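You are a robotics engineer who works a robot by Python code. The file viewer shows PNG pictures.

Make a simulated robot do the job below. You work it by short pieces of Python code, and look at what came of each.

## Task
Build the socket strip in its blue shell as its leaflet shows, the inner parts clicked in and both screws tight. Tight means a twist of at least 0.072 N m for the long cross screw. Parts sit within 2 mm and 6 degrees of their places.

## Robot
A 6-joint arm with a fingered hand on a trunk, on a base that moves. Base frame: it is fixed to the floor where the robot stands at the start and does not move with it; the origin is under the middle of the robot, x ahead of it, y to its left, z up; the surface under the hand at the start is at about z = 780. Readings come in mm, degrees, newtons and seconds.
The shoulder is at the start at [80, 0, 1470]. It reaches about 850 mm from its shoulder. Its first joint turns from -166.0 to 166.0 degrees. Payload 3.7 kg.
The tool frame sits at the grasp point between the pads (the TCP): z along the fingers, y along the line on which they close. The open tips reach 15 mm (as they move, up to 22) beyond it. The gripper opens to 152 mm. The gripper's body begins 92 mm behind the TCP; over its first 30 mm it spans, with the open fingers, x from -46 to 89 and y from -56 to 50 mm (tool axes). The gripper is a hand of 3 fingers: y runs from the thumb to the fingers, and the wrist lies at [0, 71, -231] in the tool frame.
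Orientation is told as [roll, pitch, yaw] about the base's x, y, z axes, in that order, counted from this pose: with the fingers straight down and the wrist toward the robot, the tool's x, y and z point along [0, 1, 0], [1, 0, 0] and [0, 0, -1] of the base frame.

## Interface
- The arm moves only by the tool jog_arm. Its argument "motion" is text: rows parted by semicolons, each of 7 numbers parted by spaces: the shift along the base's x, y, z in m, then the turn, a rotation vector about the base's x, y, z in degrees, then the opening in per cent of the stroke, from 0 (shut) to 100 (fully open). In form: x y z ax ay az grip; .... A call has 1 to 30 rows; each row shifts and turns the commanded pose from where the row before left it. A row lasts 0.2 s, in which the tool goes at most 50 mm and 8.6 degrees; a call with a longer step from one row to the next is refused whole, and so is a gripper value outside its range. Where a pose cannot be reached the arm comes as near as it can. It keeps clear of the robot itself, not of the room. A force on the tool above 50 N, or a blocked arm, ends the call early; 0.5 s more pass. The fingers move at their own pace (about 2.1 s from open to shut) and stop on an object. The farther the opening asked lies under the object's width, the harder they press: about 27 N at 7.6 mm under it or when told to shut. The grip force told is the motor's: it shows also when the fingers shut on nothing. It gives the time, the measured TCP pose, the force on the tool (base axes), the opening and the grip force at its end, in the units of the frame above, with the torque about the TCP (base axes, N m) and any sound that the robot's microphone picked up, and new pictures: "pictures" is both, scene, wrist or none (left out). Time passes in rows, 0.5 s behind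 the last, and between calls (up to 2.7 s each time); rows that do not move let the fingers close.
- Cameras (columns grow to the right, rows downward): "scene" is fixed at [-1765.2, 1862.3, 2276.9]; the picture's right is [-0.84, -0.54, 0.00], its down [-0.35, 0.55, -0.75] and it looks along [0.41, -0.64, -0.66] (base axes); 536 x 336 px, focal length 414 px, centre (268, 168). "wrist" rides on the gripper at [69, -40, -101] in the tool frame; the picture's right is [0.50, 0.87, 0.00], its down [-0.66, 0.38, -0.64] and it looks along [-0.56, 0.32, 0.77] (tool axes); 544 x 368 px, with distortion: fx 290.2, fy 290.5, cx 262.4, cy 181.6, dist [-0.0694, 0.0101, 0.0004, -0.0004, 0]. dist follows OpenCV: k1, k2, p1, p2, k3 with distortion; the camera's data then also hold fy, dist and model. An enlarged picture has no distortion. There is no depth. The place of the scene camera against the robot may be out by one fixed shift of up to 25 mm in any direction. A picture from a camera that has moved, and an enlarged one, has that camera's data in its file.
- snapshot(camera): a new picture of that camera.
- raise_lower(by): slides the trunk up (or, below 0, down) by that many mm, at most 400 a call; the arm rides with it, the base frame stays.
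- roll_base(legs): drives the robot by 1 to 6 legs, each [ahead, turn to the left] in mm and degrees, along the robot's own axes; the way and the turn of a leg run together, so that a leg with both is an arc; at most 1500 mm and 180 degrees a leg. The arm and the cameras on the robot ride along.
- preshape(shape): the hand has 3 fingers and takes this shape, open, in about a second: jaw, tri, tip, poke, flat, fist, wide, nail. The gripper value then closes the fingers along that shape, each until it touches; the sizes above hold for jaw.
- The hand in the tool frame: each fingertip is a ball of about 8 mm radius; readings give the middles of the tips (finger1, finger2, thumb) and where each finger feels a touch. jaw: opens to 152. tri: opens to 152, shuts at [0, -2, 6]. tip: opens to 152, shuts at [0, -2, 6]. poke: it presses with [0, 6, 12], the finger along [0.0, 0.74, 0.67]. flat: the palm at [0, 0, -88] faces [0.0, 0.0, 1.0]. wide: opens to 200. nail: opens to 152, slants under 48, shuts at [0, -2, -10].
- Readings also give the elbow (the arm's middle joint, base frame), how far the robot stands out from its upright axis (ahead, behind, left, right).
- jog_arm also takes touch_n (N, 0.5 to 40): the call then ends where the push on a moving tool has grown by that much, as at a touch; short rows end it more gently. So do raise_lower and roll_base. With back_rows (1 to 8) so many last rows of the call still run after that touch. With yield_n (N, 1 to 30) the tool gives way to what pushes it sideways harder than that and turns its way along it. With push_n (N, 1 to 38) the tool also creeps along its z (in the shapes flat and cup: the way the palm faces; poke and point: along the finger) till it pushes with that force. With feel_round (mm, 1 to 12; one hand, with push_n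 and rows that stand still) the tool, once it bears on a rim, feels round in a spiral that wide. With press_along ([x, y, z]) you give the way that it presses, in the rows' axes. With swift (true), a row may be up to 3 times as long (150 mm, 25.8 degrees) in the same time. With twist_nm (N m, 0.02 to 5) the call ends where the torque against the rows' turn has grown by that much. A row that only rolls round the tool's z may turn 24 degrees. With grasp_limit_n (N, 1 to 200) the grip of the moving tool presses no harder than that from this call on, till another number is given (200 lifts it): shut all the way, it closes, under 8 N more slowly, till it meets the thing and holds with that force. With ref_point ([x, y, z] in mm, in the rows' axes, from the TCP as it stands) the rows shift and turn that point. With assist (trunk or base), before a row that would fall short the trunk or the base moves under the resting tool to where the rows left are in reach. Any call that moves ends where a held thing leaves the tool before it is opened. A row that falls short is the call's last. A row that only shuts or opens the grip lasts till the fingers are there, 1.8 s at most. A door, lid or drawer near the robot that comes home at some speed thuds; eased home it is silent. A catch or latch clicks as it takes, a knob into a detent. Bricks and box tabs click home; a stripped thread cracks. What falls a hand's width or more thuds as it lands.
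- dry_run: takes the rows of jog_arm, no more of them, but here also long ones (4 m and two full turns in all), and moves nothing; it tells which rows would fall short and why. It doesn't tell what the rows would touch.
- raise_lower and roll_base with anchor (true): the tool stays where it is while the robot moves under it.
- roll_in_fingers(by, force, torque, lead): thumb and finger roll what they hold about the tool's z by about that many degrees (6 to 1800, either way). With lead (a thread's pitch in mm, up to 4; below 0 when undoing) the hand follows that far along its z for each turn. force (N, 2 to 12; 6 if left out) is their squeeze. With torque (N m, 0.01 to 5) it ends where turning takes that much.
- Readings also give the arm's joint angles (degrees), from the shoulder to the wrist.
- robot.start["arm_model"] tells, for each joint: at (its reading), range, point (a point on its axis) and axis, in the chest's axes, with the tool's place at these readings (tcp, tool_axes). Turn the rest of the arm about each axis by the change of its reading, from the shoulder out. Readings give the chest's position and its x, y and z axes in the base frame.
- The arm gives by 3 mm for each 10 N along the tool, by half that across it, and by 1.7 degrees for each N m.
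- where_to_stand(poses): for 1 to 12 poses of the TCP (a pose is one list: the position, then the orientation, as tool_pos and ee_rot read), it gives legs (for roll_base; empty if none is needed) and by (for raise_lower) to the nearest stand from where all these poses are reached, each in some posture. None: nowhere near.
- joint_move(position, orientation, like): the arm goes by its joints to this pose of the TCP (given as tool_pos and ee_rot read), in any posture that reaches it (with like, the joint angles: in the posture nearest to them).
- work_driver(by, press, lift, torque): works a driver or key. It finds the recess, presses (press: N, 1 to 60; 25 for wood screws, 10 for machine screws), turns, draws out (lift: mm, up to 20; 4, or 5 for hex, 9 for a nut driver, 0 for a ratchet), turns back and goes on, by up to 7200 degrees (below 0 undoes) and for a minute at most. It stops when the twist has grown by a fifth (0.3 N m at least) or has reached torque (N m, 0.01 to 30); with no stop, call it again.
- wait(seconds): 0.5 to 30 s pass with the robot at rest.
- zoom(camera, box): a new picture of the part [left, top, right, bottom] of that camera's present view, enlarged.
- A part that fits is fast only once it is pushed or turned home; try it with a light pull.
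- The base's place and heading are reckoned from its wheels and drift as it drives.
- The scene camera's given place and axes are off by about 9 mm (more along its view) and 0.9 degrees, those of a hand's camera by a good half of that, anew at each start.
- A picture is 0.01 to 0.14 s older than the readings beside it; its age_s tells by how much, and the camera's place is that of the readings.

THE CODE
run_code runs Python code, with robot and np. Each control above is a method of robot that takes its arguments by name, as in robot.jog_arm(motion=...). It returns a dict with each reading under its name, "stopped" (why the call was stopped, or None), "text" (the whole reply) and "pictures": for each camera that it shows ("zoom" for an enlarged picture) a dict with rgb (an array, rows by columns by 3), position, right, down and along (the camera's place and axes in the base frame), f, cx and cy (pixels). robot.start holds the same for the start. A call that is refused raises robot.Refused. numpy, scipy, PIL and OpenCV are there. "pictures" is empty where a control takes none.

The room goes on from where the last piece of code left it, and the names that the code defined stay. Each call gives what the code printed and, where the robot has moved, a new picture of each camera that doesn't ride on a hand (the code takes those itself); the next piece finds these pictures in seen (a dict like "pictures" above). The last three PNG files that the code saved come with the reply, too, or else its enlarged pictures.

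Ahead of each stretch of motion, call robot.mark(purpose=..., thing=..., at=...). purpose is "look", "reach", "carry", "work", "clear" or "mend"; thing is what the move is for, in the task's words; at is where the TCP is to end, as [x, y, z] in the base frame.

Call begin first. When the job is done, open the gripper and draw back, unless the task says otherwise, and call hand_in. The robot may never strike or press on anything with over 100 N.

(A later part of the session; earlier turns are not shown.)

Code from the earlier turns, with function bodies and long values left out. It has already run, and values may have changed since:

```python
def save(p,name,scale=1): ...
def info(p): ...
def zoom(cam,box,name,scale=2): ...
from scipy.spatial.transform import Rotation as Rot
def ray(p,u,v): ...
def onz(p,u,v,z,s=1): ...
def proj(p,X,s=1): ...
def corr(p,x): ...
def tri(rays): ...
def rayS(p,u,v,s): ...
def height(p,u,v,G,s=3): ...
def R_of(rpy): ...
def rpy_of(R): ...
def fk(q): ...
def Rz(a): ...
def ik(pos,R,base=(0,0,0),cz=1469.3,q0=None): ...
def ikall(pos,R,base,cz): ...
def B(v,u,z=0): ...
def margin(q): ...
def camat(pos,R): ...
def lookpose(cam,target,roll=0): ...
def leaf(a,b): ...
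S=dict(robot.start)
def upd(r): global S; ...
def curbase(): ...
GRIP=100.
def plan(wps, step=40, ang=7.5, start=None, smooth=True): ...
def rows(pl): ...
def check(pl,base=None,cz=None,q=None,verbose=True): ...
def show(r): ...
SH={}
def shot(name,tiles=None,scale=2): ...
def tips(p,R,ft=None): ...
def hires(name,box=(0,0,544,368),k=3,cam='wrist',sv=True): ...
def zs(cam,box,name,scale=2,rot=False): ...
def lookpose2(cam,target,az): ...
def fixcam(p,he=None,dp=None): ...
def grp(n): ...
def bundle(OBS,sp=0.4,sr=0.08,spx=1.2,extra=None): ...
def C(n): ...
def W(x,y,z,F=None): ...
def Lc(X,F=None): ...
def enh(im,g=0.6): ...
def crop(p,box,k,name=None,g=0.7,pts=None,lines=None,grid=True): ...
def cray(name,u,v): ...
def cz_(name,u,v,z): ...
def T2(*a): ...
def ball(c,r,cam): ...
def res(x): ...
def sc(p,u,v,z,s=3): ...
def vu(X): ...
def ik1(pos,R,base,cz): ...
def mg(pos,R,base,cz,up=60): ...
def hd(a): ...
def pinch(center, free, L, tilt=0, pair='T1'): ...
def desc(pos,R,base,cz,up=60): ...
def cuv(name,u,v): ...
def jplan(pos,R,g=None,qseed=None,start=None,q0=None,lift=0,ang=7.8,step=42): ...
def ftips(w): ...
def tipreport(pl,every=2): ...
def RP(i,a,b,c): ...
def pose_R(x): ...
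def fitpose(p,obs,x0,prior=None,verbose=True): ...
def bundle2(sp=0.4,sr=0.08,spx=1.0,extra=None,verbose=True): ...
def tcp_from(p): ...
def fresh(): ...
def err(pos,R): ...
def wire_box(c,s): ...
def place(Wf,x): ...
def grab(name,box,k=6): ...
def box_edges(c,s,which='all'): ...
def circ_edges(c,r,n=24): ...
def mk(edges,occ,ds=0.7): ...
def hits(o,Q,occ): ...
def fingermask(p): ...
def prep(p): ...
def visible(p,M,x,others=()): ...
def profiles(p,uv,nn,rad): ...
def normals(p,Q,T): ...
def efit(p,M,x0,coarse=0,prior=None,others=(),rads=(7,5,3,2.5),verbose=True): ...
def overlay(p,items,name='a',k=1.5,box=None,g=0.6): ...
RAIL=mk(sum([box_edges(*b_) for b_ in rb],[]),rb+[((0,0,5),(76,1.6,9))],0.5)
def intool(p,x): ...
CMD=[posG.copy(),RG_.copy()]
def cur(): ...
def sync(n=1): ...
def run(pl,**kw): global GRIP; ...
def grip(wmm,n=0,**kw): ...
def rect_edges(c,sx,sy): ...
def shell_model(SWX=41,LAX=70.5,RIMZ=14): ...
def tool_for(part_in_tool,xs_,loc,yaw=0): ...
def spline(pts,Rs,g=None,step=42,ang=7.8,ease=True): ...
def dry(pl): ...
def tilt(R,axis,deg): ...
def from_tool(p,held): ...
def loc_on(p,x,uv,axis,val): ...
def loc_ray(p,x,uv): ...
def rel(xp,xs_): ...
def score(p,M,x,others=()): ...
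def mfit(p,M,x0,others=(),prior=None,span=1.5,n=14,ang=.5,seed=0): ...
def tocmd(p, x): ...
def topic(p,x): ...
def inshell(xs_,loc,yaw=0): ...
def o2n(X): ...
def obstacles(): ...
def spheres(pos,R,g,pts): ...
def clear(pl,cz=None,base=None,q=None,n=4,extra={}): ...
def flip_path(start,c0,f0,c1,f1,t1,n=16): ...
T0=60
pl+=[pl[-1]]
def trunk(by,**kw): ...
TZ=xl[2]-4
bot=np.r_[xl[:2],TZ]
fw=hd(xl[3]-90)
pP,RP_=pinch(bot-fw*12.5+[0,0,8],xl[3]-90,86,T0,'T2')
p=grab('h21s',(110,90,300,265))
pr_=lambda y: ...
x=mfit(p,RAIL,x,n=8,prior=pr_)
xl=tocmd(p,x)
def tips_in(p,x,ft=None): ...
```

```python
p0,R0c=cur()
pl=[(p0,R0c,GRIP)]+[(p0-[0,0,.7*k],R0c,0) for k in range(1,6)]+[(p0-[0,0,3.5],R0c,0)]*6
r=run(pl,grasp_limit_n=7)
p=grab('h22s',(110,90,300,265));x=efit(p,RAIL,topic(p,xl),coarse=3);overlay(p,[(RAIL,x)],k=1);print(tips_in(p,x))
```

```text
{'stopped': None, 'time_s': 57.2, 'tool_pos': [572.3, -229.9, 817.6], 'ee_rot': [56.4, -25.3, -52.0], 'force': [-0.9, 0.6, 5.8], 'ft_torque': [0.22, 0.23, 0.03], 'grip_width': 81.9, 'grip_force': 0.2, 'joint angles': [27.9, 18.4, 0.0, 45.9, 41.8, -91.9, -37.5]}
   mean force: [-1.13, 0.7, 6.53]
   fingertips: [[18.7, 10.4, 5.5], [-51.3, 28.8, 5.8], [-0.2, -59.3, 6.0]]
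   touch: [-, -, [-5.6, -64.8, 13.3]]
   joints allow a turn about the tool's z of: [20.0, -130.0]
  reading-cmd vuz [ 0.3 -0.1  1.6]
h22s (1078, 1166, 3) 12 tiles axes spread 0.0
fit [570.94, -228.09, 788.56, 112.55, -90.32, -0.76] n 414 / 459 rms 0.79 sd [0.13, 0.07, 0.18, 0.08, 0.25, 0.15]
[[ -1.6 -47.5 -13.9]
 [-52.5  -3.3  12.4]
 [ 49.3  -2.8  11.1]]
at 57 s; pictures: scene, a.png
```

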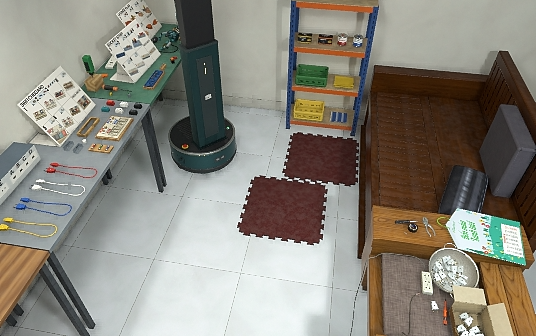

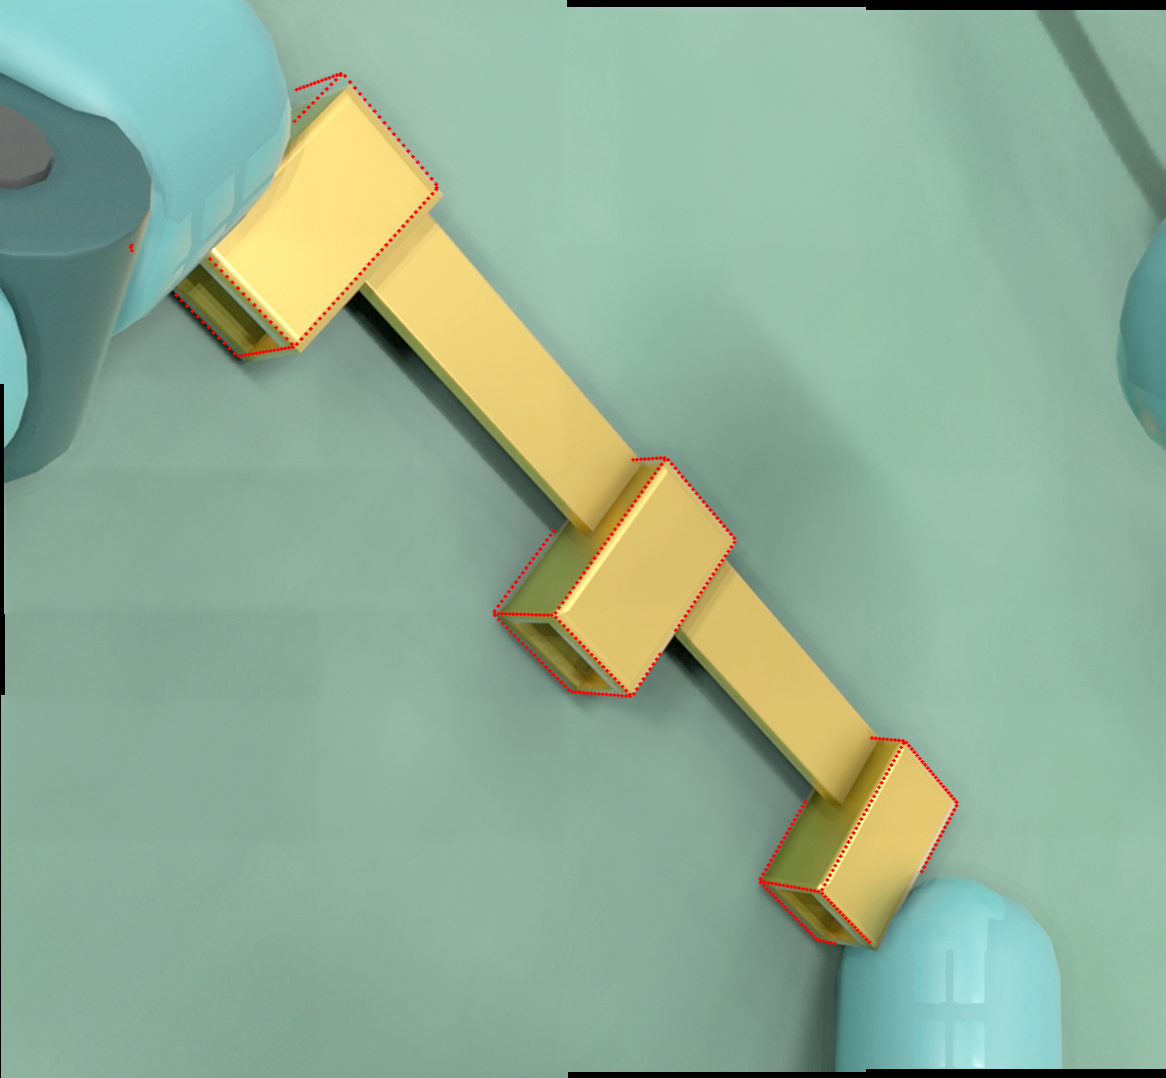

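```python
x=mfit(p,RAIL,np.r_[573.9,-229,784.5,112.3,-90,0],n=12,prior=pr_);overlay(p,[(RAIL,x)],k=1);print(tips_in(p,x));print(tips_in(p,x,ftips(102)));print(rpy_of(CMD[1]),p['rpy'])
```

```text
scores [3.38, 3.14, 3.03, 3.03, 3.01, 3.0]
fit [573.03, -229.08, 786.01, 112.16, -89.99, 0.1] n 457 / 474 rms 0.67 sd [0.07, 0.04, 0.1, 0.05, 0.09, 0.08]
[[ -0.5 -50.1 -12.1]
 [-50.9  -5.   13.6]
 [ 50.9  -6.   13. ]]
[[ -1.2 -82.4 -31.4]
 [-51.4  -5.3  13.2]
 [ 50.8  -6.3  12.9]]
[ 56.1 -25.7 -51.9] [ 56.3 -25.2 -51.9]
at 57 s; pictures: a.png
```

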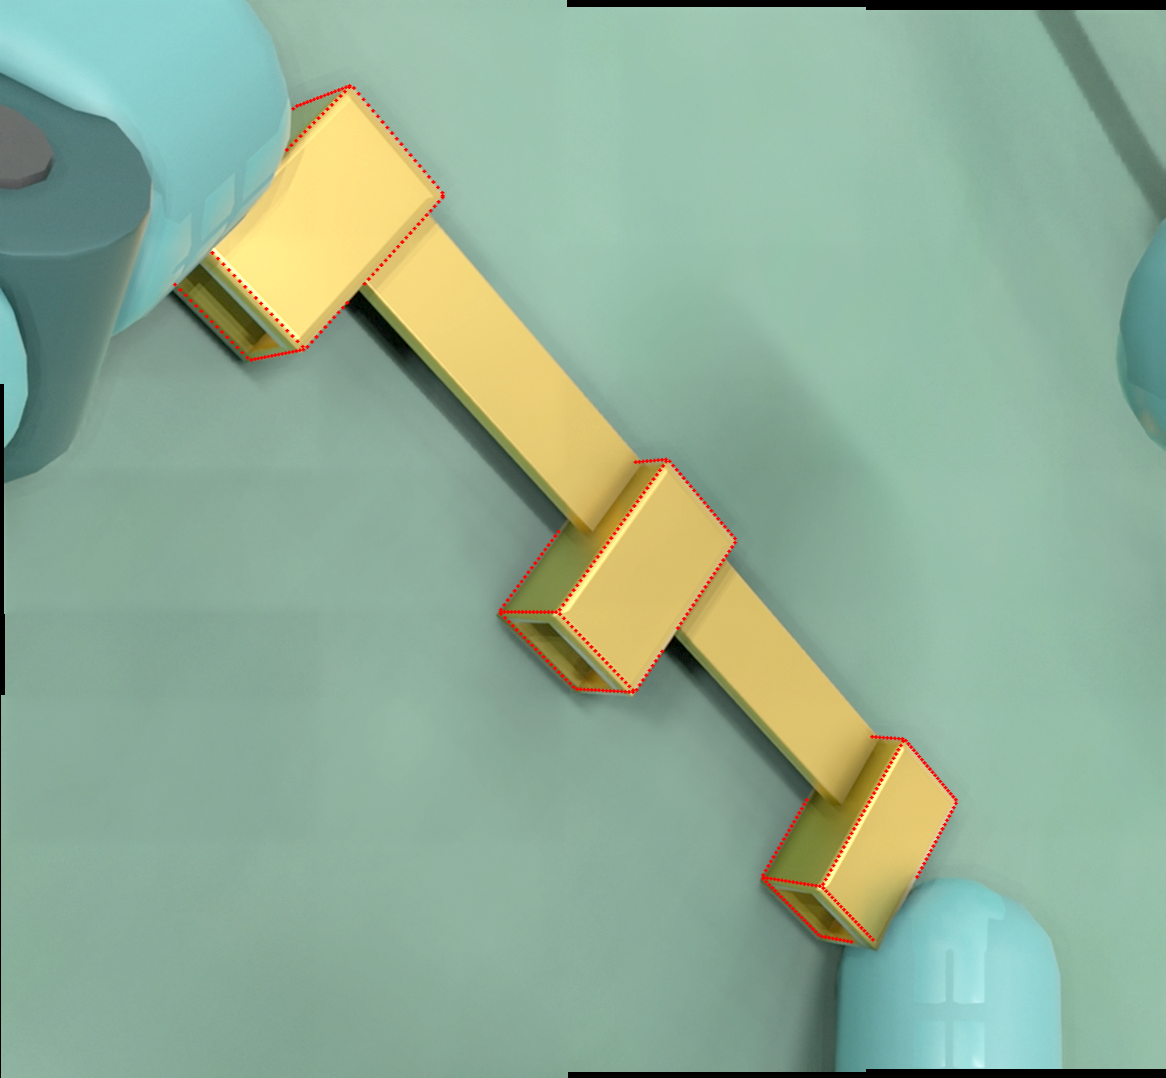

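```python
r=grip(0,n=8)
p=grab('h23s',(110,90,300,265));x=mfit(p,RAIL,np.r_[x[:3]+p['tp']-SH['h22s']['tp'],x[3:]],n=12,span=1);overlay(p,[(RAIL,x)],k=1);print(tips_in(p,x))
```

```text
{'stopped': None, 'time_s': 59.3, 'tool_pos': [572.0, -230.9, 817.2], 'ee_rot': [56.3, -25.6, -52.2], 'force': [-1.0, 0.5, 2.5], 'ft_torque': [0.01, 0.09, 0.01], 'grip_width': 67.3, 'grip_force': 7.1, 'joint angles': [27.8, 18.2, 0.0, 46.2, 41.7, -91.5, -37.6]}
   mean force: [-1.17, 0.7, 5.03]
   fingertips: [[-6.4, -4.6, 0.3], [-47.7, 27.8, 5.8], [0.0, -55.1, 5.8]]
   touch: [-, [-47.3, 21.8, 7.2], [-4.3, -52.2, 7.4]]
   joints allow a turn about the tool's z of: [20.0, -130.0]
  reading-cmd vuz [-0.3 -1.   1.2]
h23s (1078, 1166, 3) 12 tiles axes spread 0.0
scores [3.66, 3.44, 3.34, 3.32, 3.3, 3.3]
fit [574.54, -229.1, 787.17, 112.21, -91.28, -0.25] n 412 / 423 rms 0.77 sd [0.12, 0.06, 0.16, 0.08, 0.26, 0.13]
[[  0.6 -25.8   6.3]
 [-48.2  -6.5  12. ]
 [ 47.5  -5.9  11.7]]
at 59 s; pictures: scene, a.png
```

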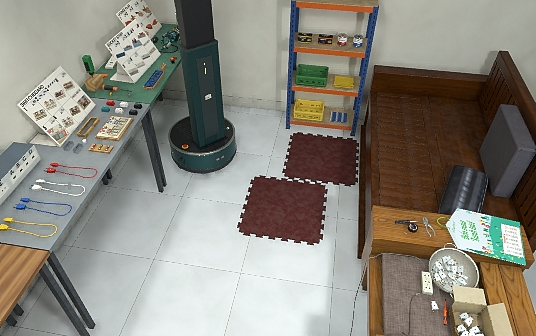

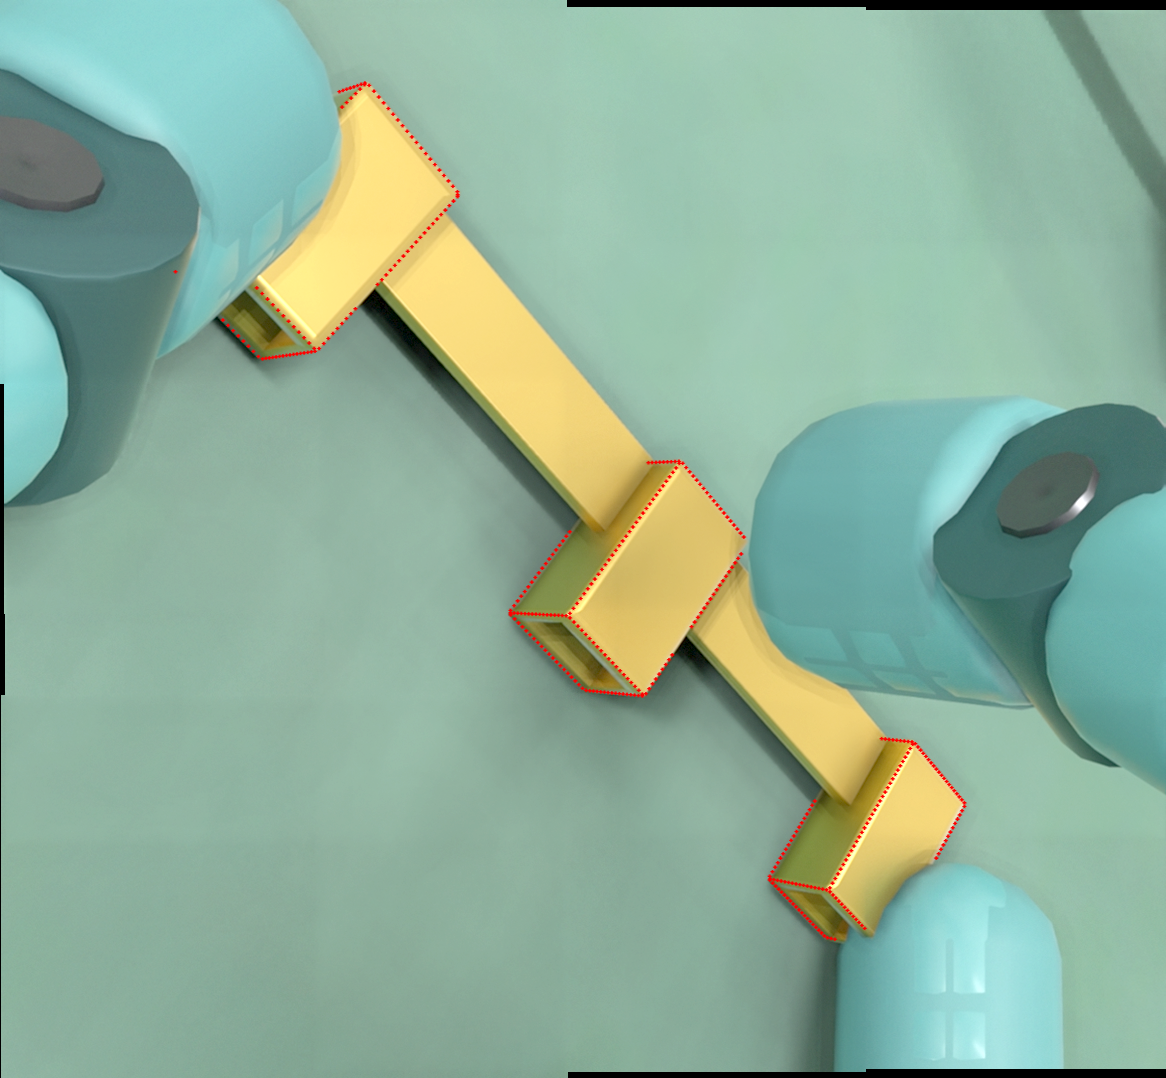

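```python
held=intool(p,x);xl=tocmd(p,x);TZ=xl[2]-4+0.8;print(xl,TZ)
edge0=np.r_[xl[:2],TZ];edge1=B(396,-414,TZ)
def railpose(s):
    roll=xl[4]+(-12-xl[4])*s;s2=np.clip((s-.25)/.75,0,1);s2=s2*s2*(3-2*s2)*.3+s2*.7
    yaw=xl[3]+(28-xl[3])*s2;e=edge0+(edge1-edge0)*s2+[0,0,2*min(1,s*5)]
    Rr=pose_R([0,0,0,yaw,roll,0]);o=e-Rr@np.array([0,4.,0]);Rt=Rr@held[1].T;return o-Rt@held[0],Rt,0
ss=np.r_[0.03,0.08,np.linspace(.15,1,17)]
fl=[(CMD[0].copy(),CMD[1].copy(),0)]+[railpose(s) for s in ss]
print(max(np.degrees(Rot.from_matrix(b_[1]@a_[1].T).magnitude()) for a_,b_ in zip(fl[:-1],fl[1:])));clear(fl);t=dry(fl)
if 'every row' in t:
    r=run(fl[:6])
    p=grab('h24s',(110,90,300,265));x=mfit(p,RAIL,from_tool(p,held),n=8,span=1);overlay(p,[(RAIL,x)],k=1);print(tips_in(p,x))
```

```text
[ 574.8 -228.4  783.4  112.1  -91.3   -0.2] 780.2179246589392
8.03072703994531
rows 19 ikerr 13.6 margin 11.5 q [ 20.  42.  14.  46. -82.  69.] {'leaf1': (42.6, 'cam', 8), 'leaf2': (108.5, 'cam', 14), 'wall': (239.8, 'cam', 14), 'table': (9.4, 'f1k', 19)}
would fall short: row 18, 19 (row 18: the arm is stretched; short by 5.0 mm and 6.0 degrees; the last pose is in reach with the trunk moved by -150.0 mm; with assist the robot looks for a place from which the rows are in reach)
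at 59 s; pictures: scene
```

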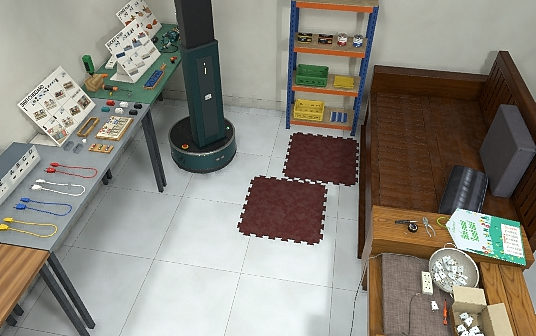

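```python
def mkflip(ev,eu,yaw1,roll1):
    edge1=B(ev,eu,TZ)
    def railpose(s):
        roll=xl[4]+(roll1-xl[4])*s;s2=np.clip((s-.15)/.85,0,1)
        yaw=xl[3]+(yaw1-xl[3])*s2;e=edge0+(edge1-edge0)*s2+[0,0,2*min(1,s*5)]
        Rr=pose_R([0,0,0,yaw,roll,0]);o=e-Rr@np.array([0,4.,0]);Rt=Rr@held[1].T;return o-Rt@held[0],Rt,0
    return [(CMD[0].copy(),CMD[1].copy(),0)]+[railpose(s) for s in np.r_[0.03,0.08,np.linspace(.15,1,17)]]
for a in((385,-404,22,-14),(385,-404,15,-14),(385,-404,22,-17)):
    fl=mkflip(*a);print(a,max(np.degrees(Rot.from_matrix(b_[1]@a_[1].T).magnitude()) for a_,b_ in zip(fl[:-1],fl[1:])));clear(fl);t=dry(fl);tipreport(fl[-1:],1)
```

```text
(385, -404, 22, -14) 6.969979772999499
rows 19 ikerr 0.0 margin 17.9 q [ 22.  33.  31.  47. -86.  78.] {'leaf1': (42.6, 'cam', 8), 'leaf2': (119.1, 'f1', 3), 'wall': (251.5, 'cam', 13), 'table': (11.6, 'f1k', 19)}
every row is in reach
[ 385. -439.  794.] [ -15.    8. -129.] [[385, -445, 785], [378, -433, 789], [392, -433, 789]]
[ 385. -439.  794.] [ -15.    8. -129.] [[385, -445, 785], [378, -433, 789], [392, -433, 789]]
(385, -404, 15, -14) 7.32802088194805
rows 19 ikerr 0.0 margin 18.1 q [ 24.  27.  41.  49. -86.  85.] {'leaf1': (42.6, 'cam', 7), 'leaf2': (119.1, 'f1', 3), 'wall': (252.3, 'cam', 13), 'table': (11.6, 'f1k', 19)}
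every row is in reach
[ 380. -439.  794.] [ -15.    8. -136.] [[380, -444, 785], [374, -432, 789], [388, -434, 789]]
[ 380. -439.  794.] [ -15.    8. -136.] [[380, -444, 785], [374, -432, 789], [388, -434, 789]]
(385, -404, 22, -17) 6.877404319968967
rows 19 ikerr 0.0 margin 18.2 q [ 22.  27.  42.  46. -88.  82.] {'leaf1': (42.4, 'cam', 8), 'leaf2': (119.4, 'f1', 3), 'wall': (254.1, 'cam', 13), 'table': (14.9, 'f1k', 19)}
every row is in reach
[ 385. -438.  795.] [ -13.    7. -129.] [[385, -445, 788], [378, -433, 791], [392, -433, 790]]
[ 385. -438.  795.] [ -13.    7. -129.] [[385, -445, 788], [378, -433, 791], [392, -433, 790]]
at 59 s; pictures: scene
```

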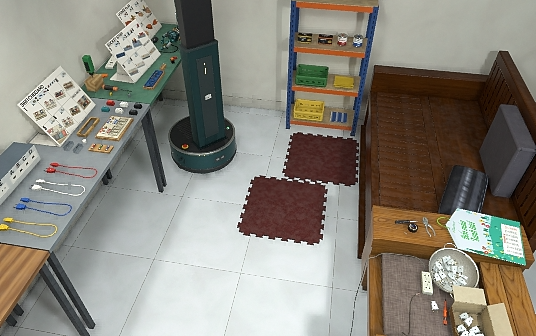

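```python
fl=mkflip(388,-400,22,-16);clear(fl);t=dry(fl)
if 'every row' in t:
    r=run(fl[:6])
    if not r['stopped']:
        p=grab('h24s',(110,90,300,265));x=mfit(p,RAIL,from_tool(p,held),n=8,span=1);overlay(p,[(RAIL,x)],k=1);print(tips_in(p,x))
```

```text
rows 19 ikerr 0.0 margin 18.1 q [ 21.  28.  41.  47. -87.  81.] {'leaf1': (40.9, 'cam', 8), 'leaf2': (119.3, 'f1', 3), 'wall': (251.3, 'cam', 13), 'table': (13.8, 'f1k', 19)}
every row is in reach
{'stopped': None, 'time_s': 60.9, 'tool_pos': [577.0, -227.6, 817.9], 'ee_rot': [36.5, -19.3, -55.9], 'force': [-0.5, 0.2, -1.5], 'ft_torque': [-0.01, -0.03, 0.01], 'grip_width': 58.3, 'grip_force': 7.1, 'joint angles': [18.1, 12.0, 0.0, 68.4, 34.1, -96.2, -2.0]}
   fingertips: [[-9.1, -5.3, 0.5], [-42.8, 24.0, 5.8], [1.1, -49.8, 6.8]]
   touch: [-, [-45.5, 20.4, 15.0], [-5.4, -53.9, 14.3]]
   joints allow a turn about the tool's z of: [170.0, -170.0]
  reading-cmd vuz [ 0.7 -1.8  0.1]
h24s (1078, 1166, 3) 12 tiles axes spread 0.0
scores [1.66, 1.49, 1.45, 1.25, 1.22, 1.17]
fit [568.91, -230.3, 780.35, 99.28, -69.24, 6.13] n 180 / 312 rms 0.91 sd [0.12, 0.23, 0.41, 0.11, 0.81, 0.43]
[[ -1.3 -28.1  11.6]
 [-42.1  -9.2  11.7]
 [ 43.3 -17.2  14.9]]
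at 61 s; pictures: scene, a.png
```

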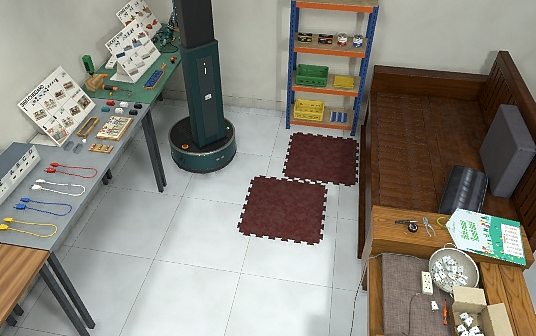

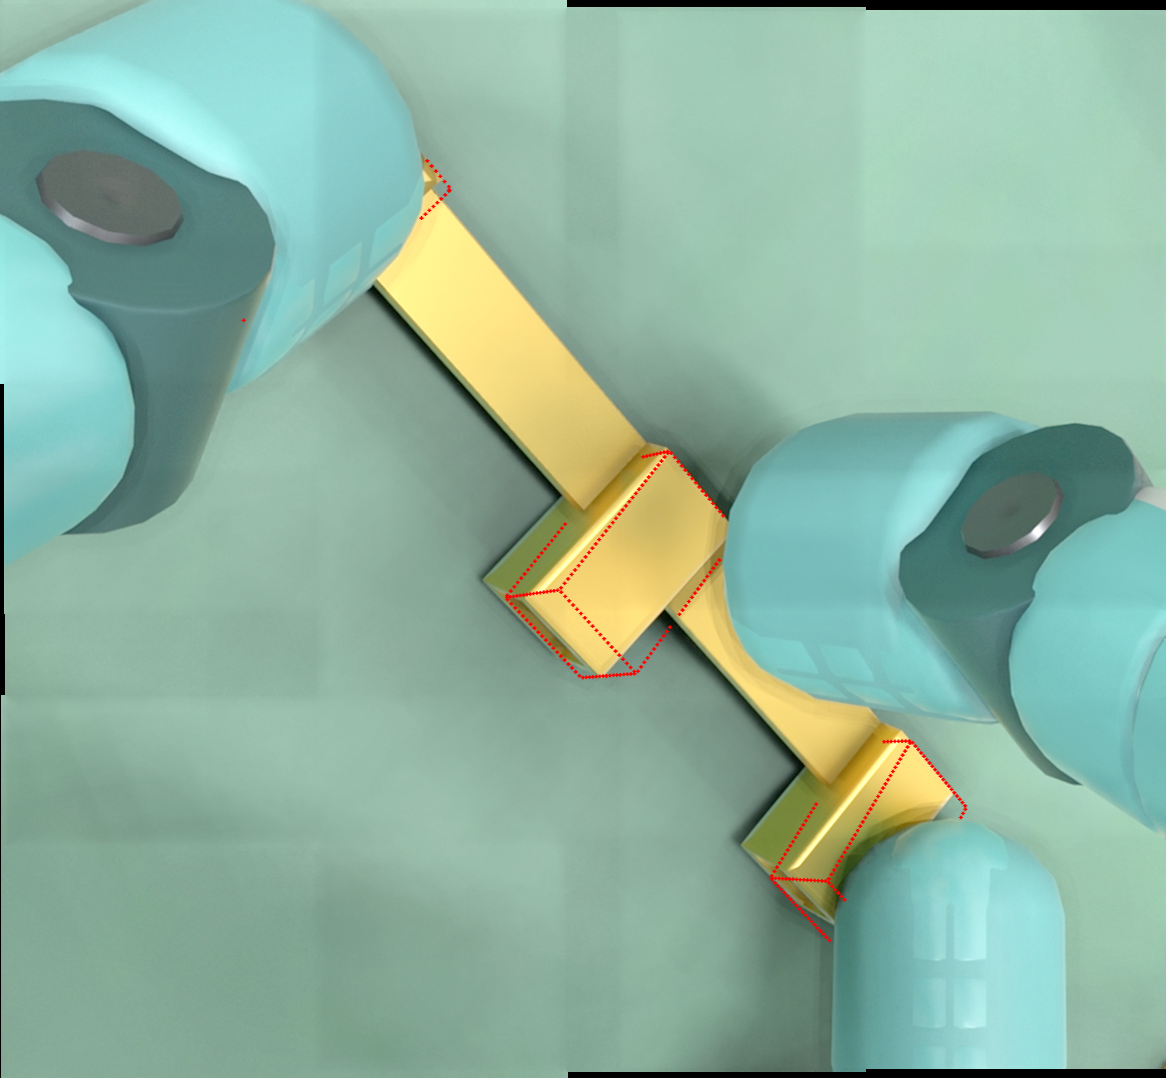

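```python
x=mfit(p,RAIL,np.r_[572.5,-229.5,785,112,-90,0],n=24,span=2,ang=2,prior=pr_);overlay(p,[(RAIL,x)],k=1.3)
print('balls',tips_in(p,x).tolist());print('touch',tips_in(p,x,[[-45.5,20.4,15.0],[-5.4,-53.9,14.3]]).tolist());print(tocmd(p,x))
zs('scene',[160,32,180,46],'b',2);
```

```text
scores [0.79, 0.7, 0.69, 0.66, 0.6, 0.54]
fit [573.12, -225.15, 792.0, 110.72, -90.0, 0.01] n 123 / 304 rms 0.85 sd [0.09, 0.16, 0.31, 0.11, 0.1, 0.1]
balls [[-1.3, -18.7, 6.3], [-41.5, -5.5, 21.3], [42.7, -4.9, 4.4]]
touch [[-40.3, 4.2, 18.2], [43.1, 5.7, 5.3]]
[ 573.5 -224.2  791.9  111.1  -90.     0. ]
at 61 s; pictures: a.png, b.png
```

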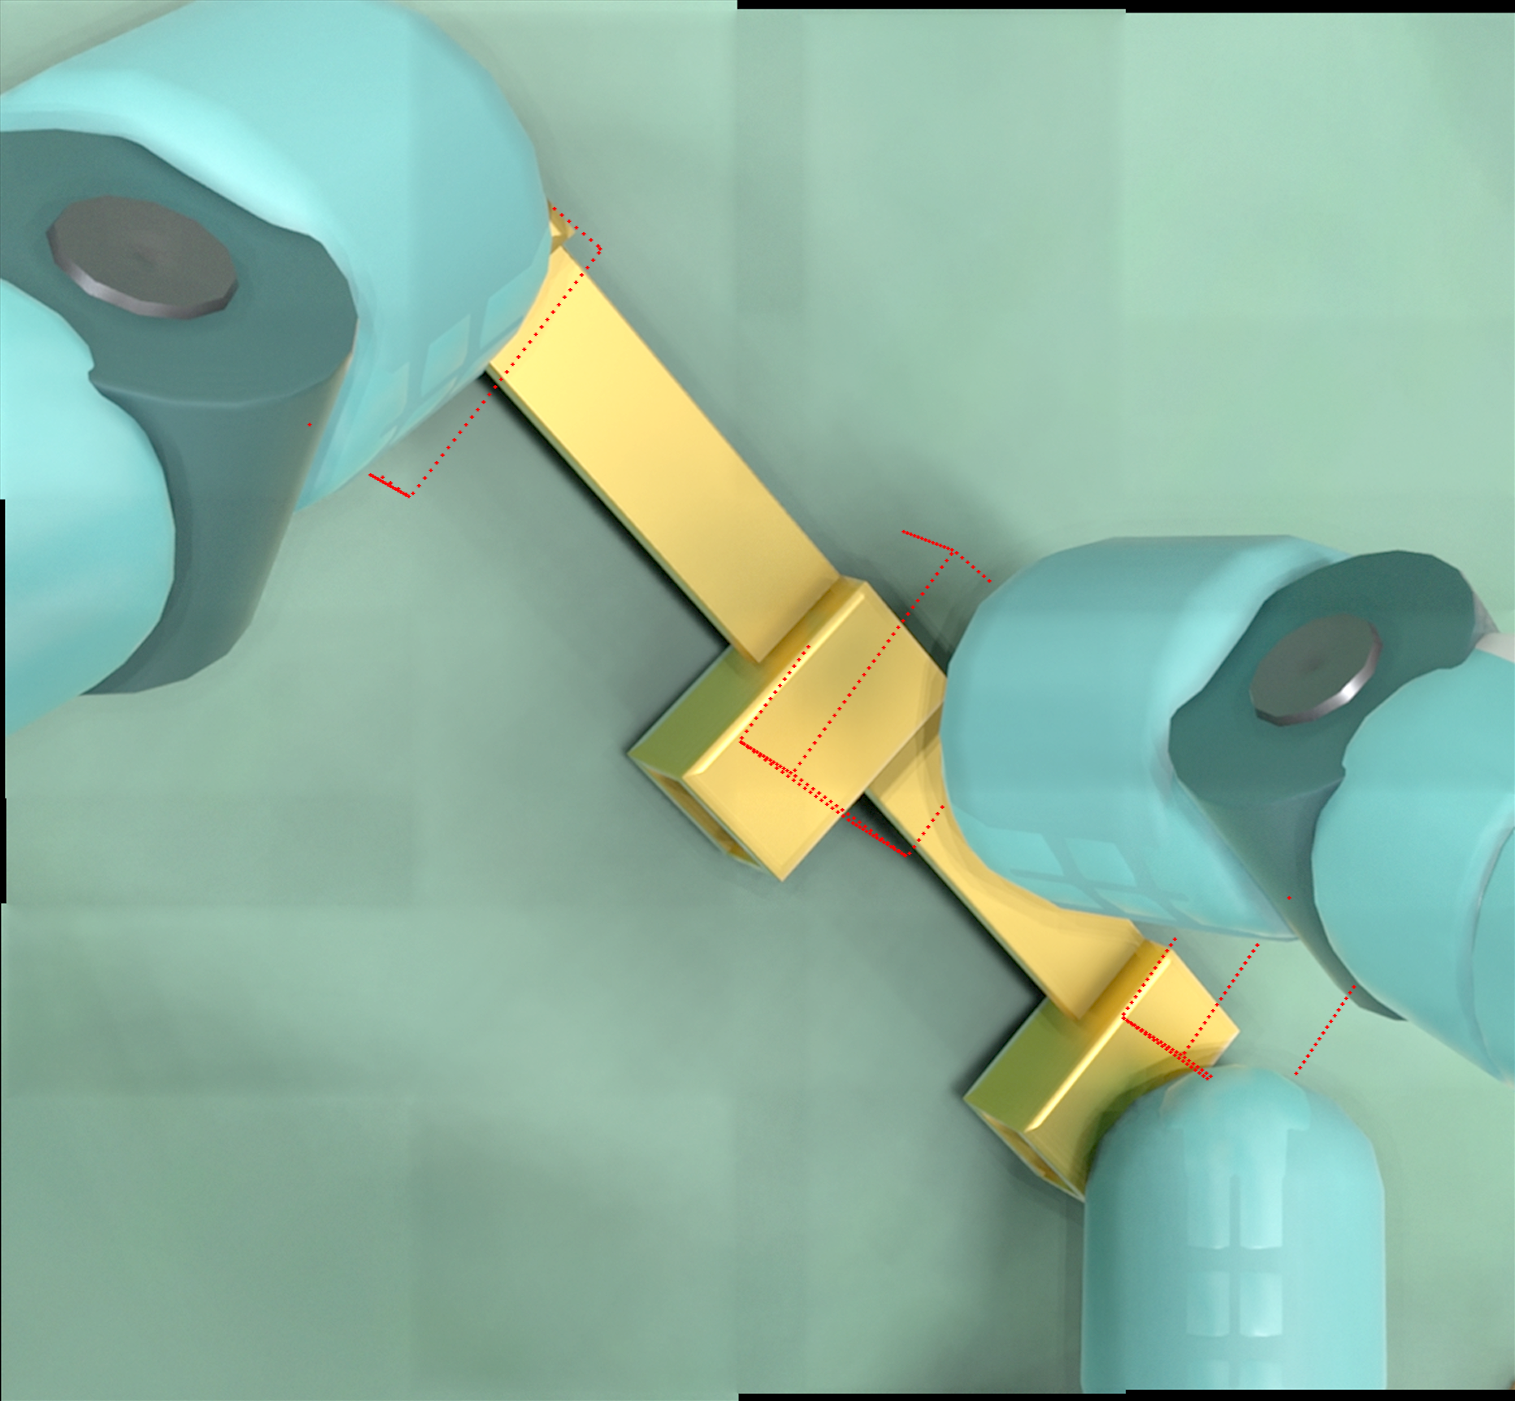

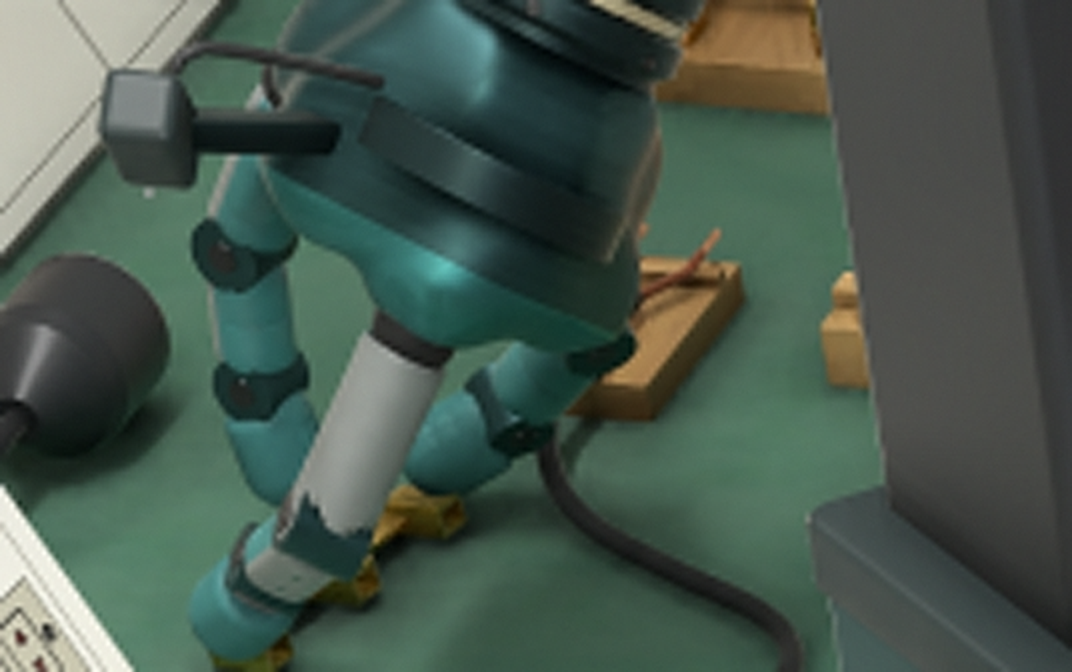

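```python
import inspect
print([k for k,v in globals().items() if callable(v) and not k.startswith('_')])
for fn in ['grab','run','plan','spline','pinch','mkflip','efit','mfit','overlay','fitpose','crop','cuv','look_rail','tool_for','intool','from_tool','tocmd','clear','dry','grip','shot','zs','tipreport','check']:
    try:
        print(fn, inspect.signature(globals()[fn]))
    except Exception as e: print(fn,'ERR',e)
p=robot.snapshot(camera='wrist')
from PIL import Image
Image.fromarray(p['pictures']['wrist']['rgb']).resize((1088,736),Image.LANCZOS).save('w.png')
print(CMD, GRIP)
```

```text
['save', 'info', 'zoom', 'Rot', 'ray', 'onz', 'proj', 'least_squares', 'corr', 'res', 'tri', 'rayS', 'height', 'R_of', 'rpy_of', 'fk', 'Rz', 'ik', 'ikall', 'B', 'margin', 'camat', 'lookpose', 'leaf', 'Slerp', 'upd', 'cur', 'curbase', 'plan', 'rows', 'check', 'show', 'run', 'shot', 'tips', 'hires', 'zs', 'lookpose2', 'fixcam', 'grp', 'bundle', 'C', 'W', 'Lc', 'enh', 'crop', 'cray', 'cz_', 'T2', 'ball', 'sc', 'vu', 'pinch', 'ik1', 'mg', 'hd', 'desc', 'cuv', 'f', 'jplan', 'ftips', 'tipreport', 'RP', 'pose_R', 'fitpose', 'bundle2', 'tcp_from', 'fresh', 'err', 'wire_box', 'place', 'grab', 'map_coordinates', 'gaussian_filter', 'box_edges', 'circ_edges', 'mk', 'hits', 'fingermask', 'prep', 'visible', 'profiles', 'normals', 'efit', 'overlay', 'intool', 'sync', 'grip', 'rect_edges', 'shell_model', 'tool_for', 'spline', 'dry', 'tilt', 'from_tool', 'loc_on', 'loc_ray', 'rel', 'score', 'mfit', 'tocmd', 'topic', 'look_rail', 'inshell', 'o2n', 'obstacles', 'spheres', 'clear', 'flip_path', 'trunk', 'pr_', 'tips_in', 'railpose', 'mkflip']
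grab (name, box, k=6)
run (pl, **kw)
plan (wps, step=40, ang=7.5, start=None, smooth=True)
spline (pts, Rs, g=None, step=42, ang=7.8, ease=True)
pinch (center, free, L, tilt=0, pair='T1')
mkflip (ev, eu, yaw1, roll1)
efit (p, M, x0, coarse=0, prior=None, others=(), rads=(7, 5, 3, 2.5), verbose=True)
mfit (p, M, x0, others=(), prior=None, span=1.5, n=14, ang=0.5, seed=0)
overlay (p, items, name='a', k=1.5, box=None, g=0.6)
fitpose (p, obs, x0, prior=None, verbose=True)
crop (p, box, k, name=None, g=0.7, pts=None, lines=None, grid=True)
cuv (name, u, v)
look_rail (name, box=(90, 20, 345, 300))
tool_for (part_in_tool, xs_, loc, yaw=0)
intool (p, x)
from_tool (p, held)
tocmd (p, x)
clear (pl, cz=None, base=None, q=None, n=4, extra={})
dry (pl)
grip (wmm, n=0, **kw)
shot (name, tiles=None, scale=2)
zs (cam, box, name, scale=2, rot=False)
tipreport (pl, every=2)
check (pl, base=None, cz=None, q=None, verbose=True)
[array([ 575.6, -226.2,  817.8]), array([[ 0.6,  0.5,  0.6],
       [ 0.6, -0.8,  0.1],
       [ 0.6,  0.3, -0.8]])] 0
at 61 s; pictures: w.png
```

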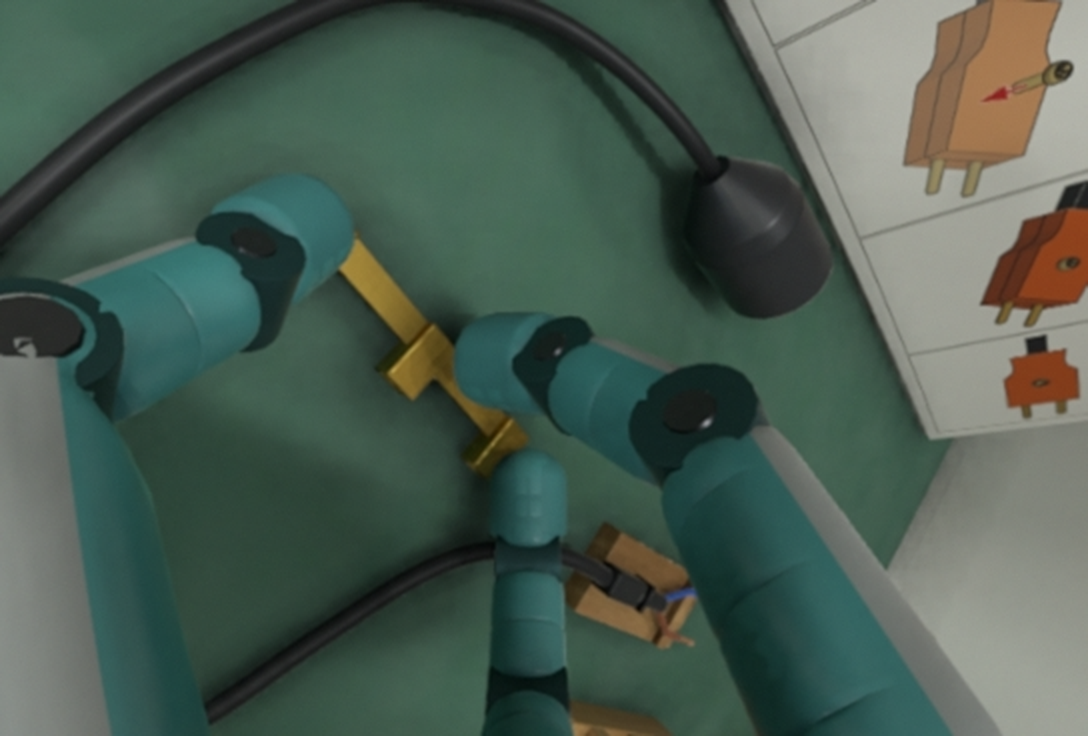

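```python
p=grab('h25s',(150,80,310,260))
print(type(RAIL), RAIL.keys() if hasattr(RAIL,'keys') else len(RAIL))
for k,v in RAIL.items(): print(k, np.array(v).shape if not isinstance(v,list) else len(v))
print(RAIL.get('occ'))
print({k:(v if k!='rgb' else v.shape) for k,v in p.items()})
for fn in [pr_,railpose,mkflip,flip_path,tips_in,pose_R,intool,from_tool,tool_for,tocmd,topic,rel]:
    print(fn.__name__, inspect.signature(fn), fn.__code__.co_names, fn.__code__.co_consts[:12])
crop(p,(0,0,p['rgb'].shape[1],p['rgb'].shape[0]),1.0,'a')
```

```text
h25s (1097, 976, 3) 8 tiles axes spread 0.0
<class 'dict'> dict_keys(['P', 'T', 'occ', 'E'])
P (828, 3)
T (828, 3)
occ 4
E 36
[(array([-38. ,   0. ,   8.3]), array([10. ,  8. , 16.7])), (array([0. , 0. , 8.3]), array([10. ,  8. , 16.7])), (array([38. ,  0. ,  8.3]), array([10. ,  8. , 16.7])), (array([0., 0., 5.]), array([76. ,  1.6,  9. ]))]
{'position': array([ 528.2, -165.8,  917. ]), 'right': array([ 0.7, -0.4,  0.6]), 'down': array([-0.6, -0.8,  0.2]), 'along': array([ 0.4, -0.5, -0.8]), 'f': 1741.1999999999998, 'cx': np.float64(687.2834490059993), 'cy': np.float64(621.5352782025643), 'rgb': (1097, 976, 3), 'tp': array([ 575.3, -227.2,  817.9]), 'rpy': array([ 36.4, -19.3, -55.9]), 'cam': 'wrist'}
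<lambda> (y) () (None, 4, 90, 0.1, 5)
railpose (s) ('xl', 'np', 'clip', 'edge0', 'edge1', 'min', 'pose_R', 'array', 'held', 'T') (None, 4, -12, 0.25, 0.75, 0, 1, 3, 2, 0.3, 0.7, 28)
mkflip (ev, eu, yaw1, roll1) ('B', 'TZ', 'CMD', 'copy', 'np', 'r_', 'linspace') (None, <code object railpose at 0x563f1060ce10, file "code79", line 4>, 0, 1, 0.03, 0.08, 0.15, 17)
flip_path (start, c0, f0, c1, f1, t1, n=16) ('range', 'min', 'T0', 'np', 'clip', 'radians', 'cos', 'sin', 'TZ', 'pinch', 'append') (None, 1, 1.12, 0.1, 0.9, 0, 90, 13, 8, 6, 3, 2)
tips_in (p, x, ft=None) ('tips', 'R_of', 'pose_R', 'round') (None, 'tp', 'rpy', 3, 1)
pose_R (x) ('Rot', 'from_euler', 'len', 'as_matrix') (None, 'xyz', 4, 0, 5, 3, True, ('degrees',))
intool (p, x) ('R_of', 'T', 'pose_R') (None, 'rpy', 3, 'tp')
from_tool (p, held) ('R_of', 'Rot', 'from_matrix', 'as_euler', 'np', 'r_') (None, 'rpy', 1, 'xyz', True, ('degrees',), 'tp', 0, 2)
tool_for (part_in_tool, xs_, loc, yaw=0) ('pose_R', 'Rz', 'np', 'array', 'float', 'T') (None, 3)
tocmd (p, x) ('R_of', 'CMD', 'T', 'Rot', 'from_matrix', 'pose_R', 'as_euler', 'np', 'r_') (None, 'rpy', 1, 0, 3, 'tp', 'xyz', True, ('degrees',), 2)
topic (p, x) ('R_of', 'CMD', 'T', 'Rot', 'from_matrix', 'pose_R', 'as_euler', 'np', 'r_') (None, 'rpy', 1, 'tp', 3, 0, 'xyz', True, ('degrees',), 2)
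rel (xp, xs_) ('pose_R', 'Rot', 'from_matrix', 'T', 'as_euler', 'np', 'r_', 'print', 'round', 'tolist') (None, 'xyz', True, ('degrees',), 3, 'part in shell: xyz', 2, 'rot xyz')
at 61 s; pictures: a.png
```

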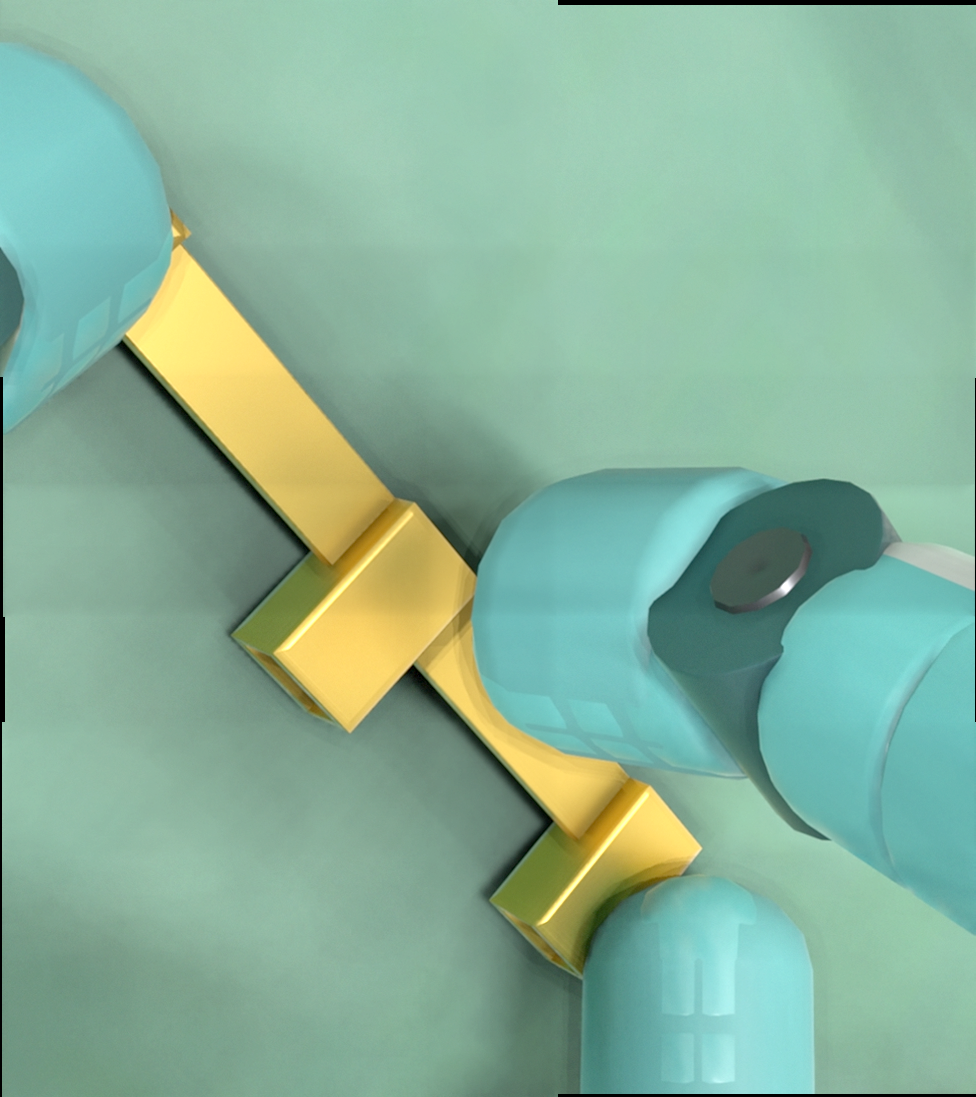

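```python
obs=[((5,-4,0),(413,503)),((-5,-4,0),(476,575)),((5,-4,16.7),(274,652)),((-5,-4,16.7),(351,731)),((5,4,16.7),(231,635)),((-33,-4,0),(650,785)),((-43,-4,0),(703,849)),((-33,-4,16.7),(539,925)),((-33,4,16.7),(490,900))]
x=fitpose(p,[(np.array(a,float),b) for a,b in obs],[575,-229,785,101,-90,0])
print(x)
x=x[0] if isinstance(x,tuple) else x
x2=efit(p,RAIL,x)
print(x2)
x2=x2[0] if isinstance(x2,tuple) else x2
overlay(p,[(RAIL,x2)],'a',1.0)
R=R_of(p['rpy'])
Rr=pose_R(x2)
for nm,t in [('f1',[-9.1,-5.3,.5]),('f2',[-42.8,24,5.8]),('th',[1.1,-49.8,6.8]),('c2',[-45.5,20.4,15]),('ct',[-5.4,-53.9,14.3])]:
    w=p['tp']+R@np.array(t); print(nm,w.round(1),(Rr.T@(w-x2[:3])).round(1))
```

```text
pose [567.97, -226.77, 785.1, 100.7, -84.02, 0.47] rms 2.53 max 9.3
[ 568.  -226.8  785.1  100.7  -84.     0.5]
fit [567.55, -225.82, 787.11, 100.64, -84.82, -0.86] n 332 / 342 rms 0.73 sd [0.08, 0.16, 0.31, 0.06, 0.31, 0.2]
[ 567.5 -225.8  787.1  100.6  -84.8   -0.9]
f1 [ 567.7 -228.5  810.7] [ -2.4 -23.5   2.5]
f2 [ 567.9 -271.5  797.5] [-44.8 -10.3   9.1]
th [ 553.9 -186.8  796.9] [41.  -8.6  7.1]
c2 [ 570.4 -269.3  787.8] [-43.3  -0.8   5.4]
ct [ 552.9 -186.7  786.2] [41.1  2.1  7. ]
at 61 s; pictures: a.png
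```

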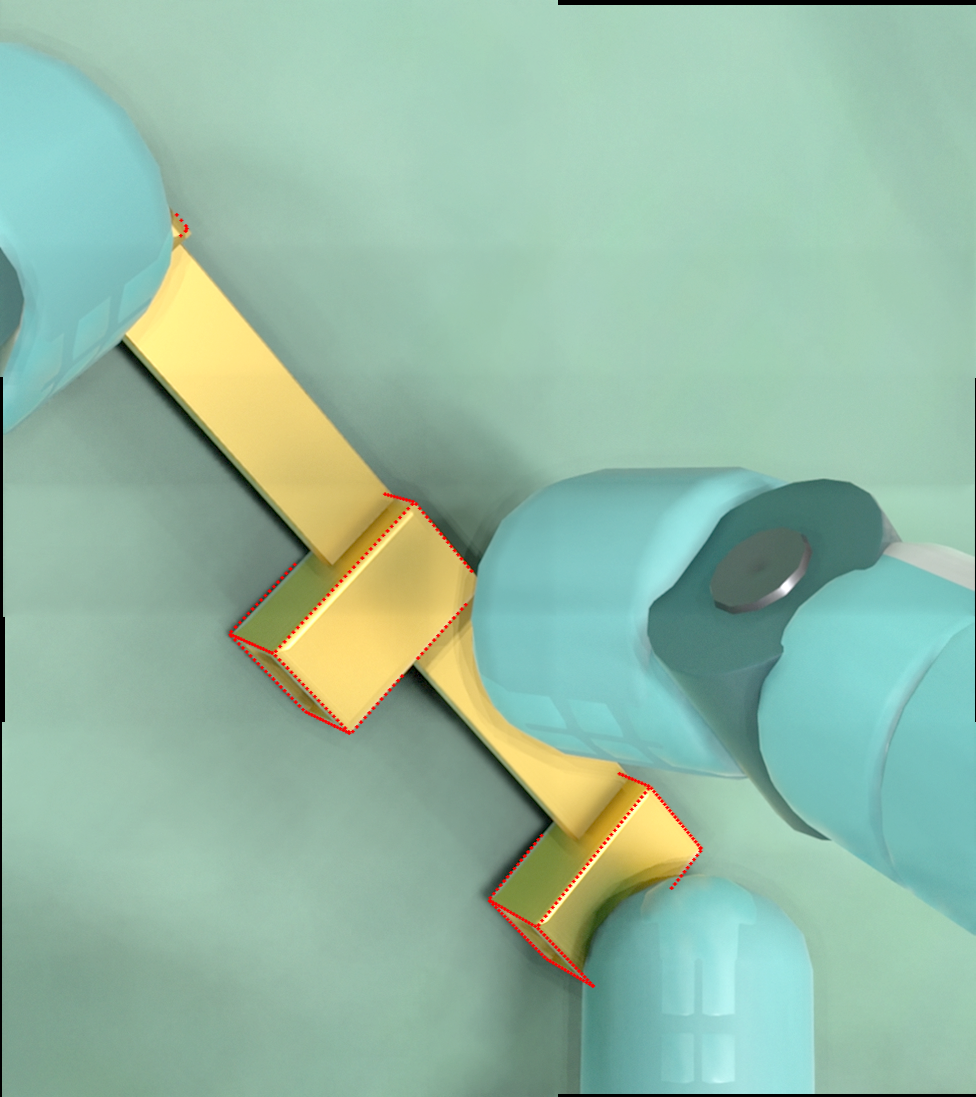

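```python
held=intool(p,x2)
print(held)
Rc=CMD[1]; 
c2=np.array([-45.5,20.4,15]); ct=np.array([-5.4,-53.9,14.3]); PIV=(c2+ct)/2
print('pivot now',CMD[0]+Rc@PIV, vu(CMD[0]+Rc@PIV))
ax=Rc@(ct-c2); ax/=np.linalg.norm(ax); print('axis',ax, np.degrees(np.arctan2(ax[1],ax[0])))
pp,RR=pinch(np.array([568,-227,800.]),11,86,37,'T2'); print(pp,rpy_of(RR),rpy_of(Rc))
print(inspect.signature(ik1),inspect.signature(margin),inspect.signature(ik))
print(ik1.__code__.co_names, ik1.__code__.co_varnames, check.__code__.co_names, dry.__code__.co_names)
print(type(fl),len(fl),fl[0])
print(vu(np.array([568,-227,787])))
```

```text
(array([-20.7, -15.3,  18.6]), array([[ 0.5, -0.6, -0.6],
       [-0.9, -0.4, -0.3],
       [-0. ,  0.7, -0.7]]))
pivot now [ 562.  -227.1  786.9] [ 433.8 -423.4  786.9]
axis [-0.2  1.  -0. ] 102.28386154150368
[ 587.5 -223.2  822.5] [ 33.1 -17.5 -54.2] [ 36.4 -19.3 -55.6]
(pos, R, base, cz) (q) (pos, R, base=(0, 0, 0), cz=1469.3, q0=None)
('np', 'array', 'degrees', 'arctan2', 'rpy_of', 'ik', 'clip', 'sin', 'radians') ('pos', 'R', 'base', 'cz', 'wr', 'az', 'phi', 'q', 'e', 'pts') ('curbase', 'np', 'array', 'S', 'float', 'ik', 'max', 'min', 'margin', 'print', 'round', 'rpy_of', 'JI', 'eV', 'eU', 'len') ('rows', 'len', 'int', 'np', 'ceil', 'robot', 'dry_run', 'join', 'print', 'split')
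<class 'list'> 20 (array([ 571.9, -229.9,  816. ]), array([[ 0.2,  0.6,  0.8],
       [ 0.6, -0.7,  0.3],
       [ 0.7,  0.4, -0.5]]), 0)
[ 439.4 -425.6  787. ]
at 61 s; pictures: none, as the robot has not moved
```

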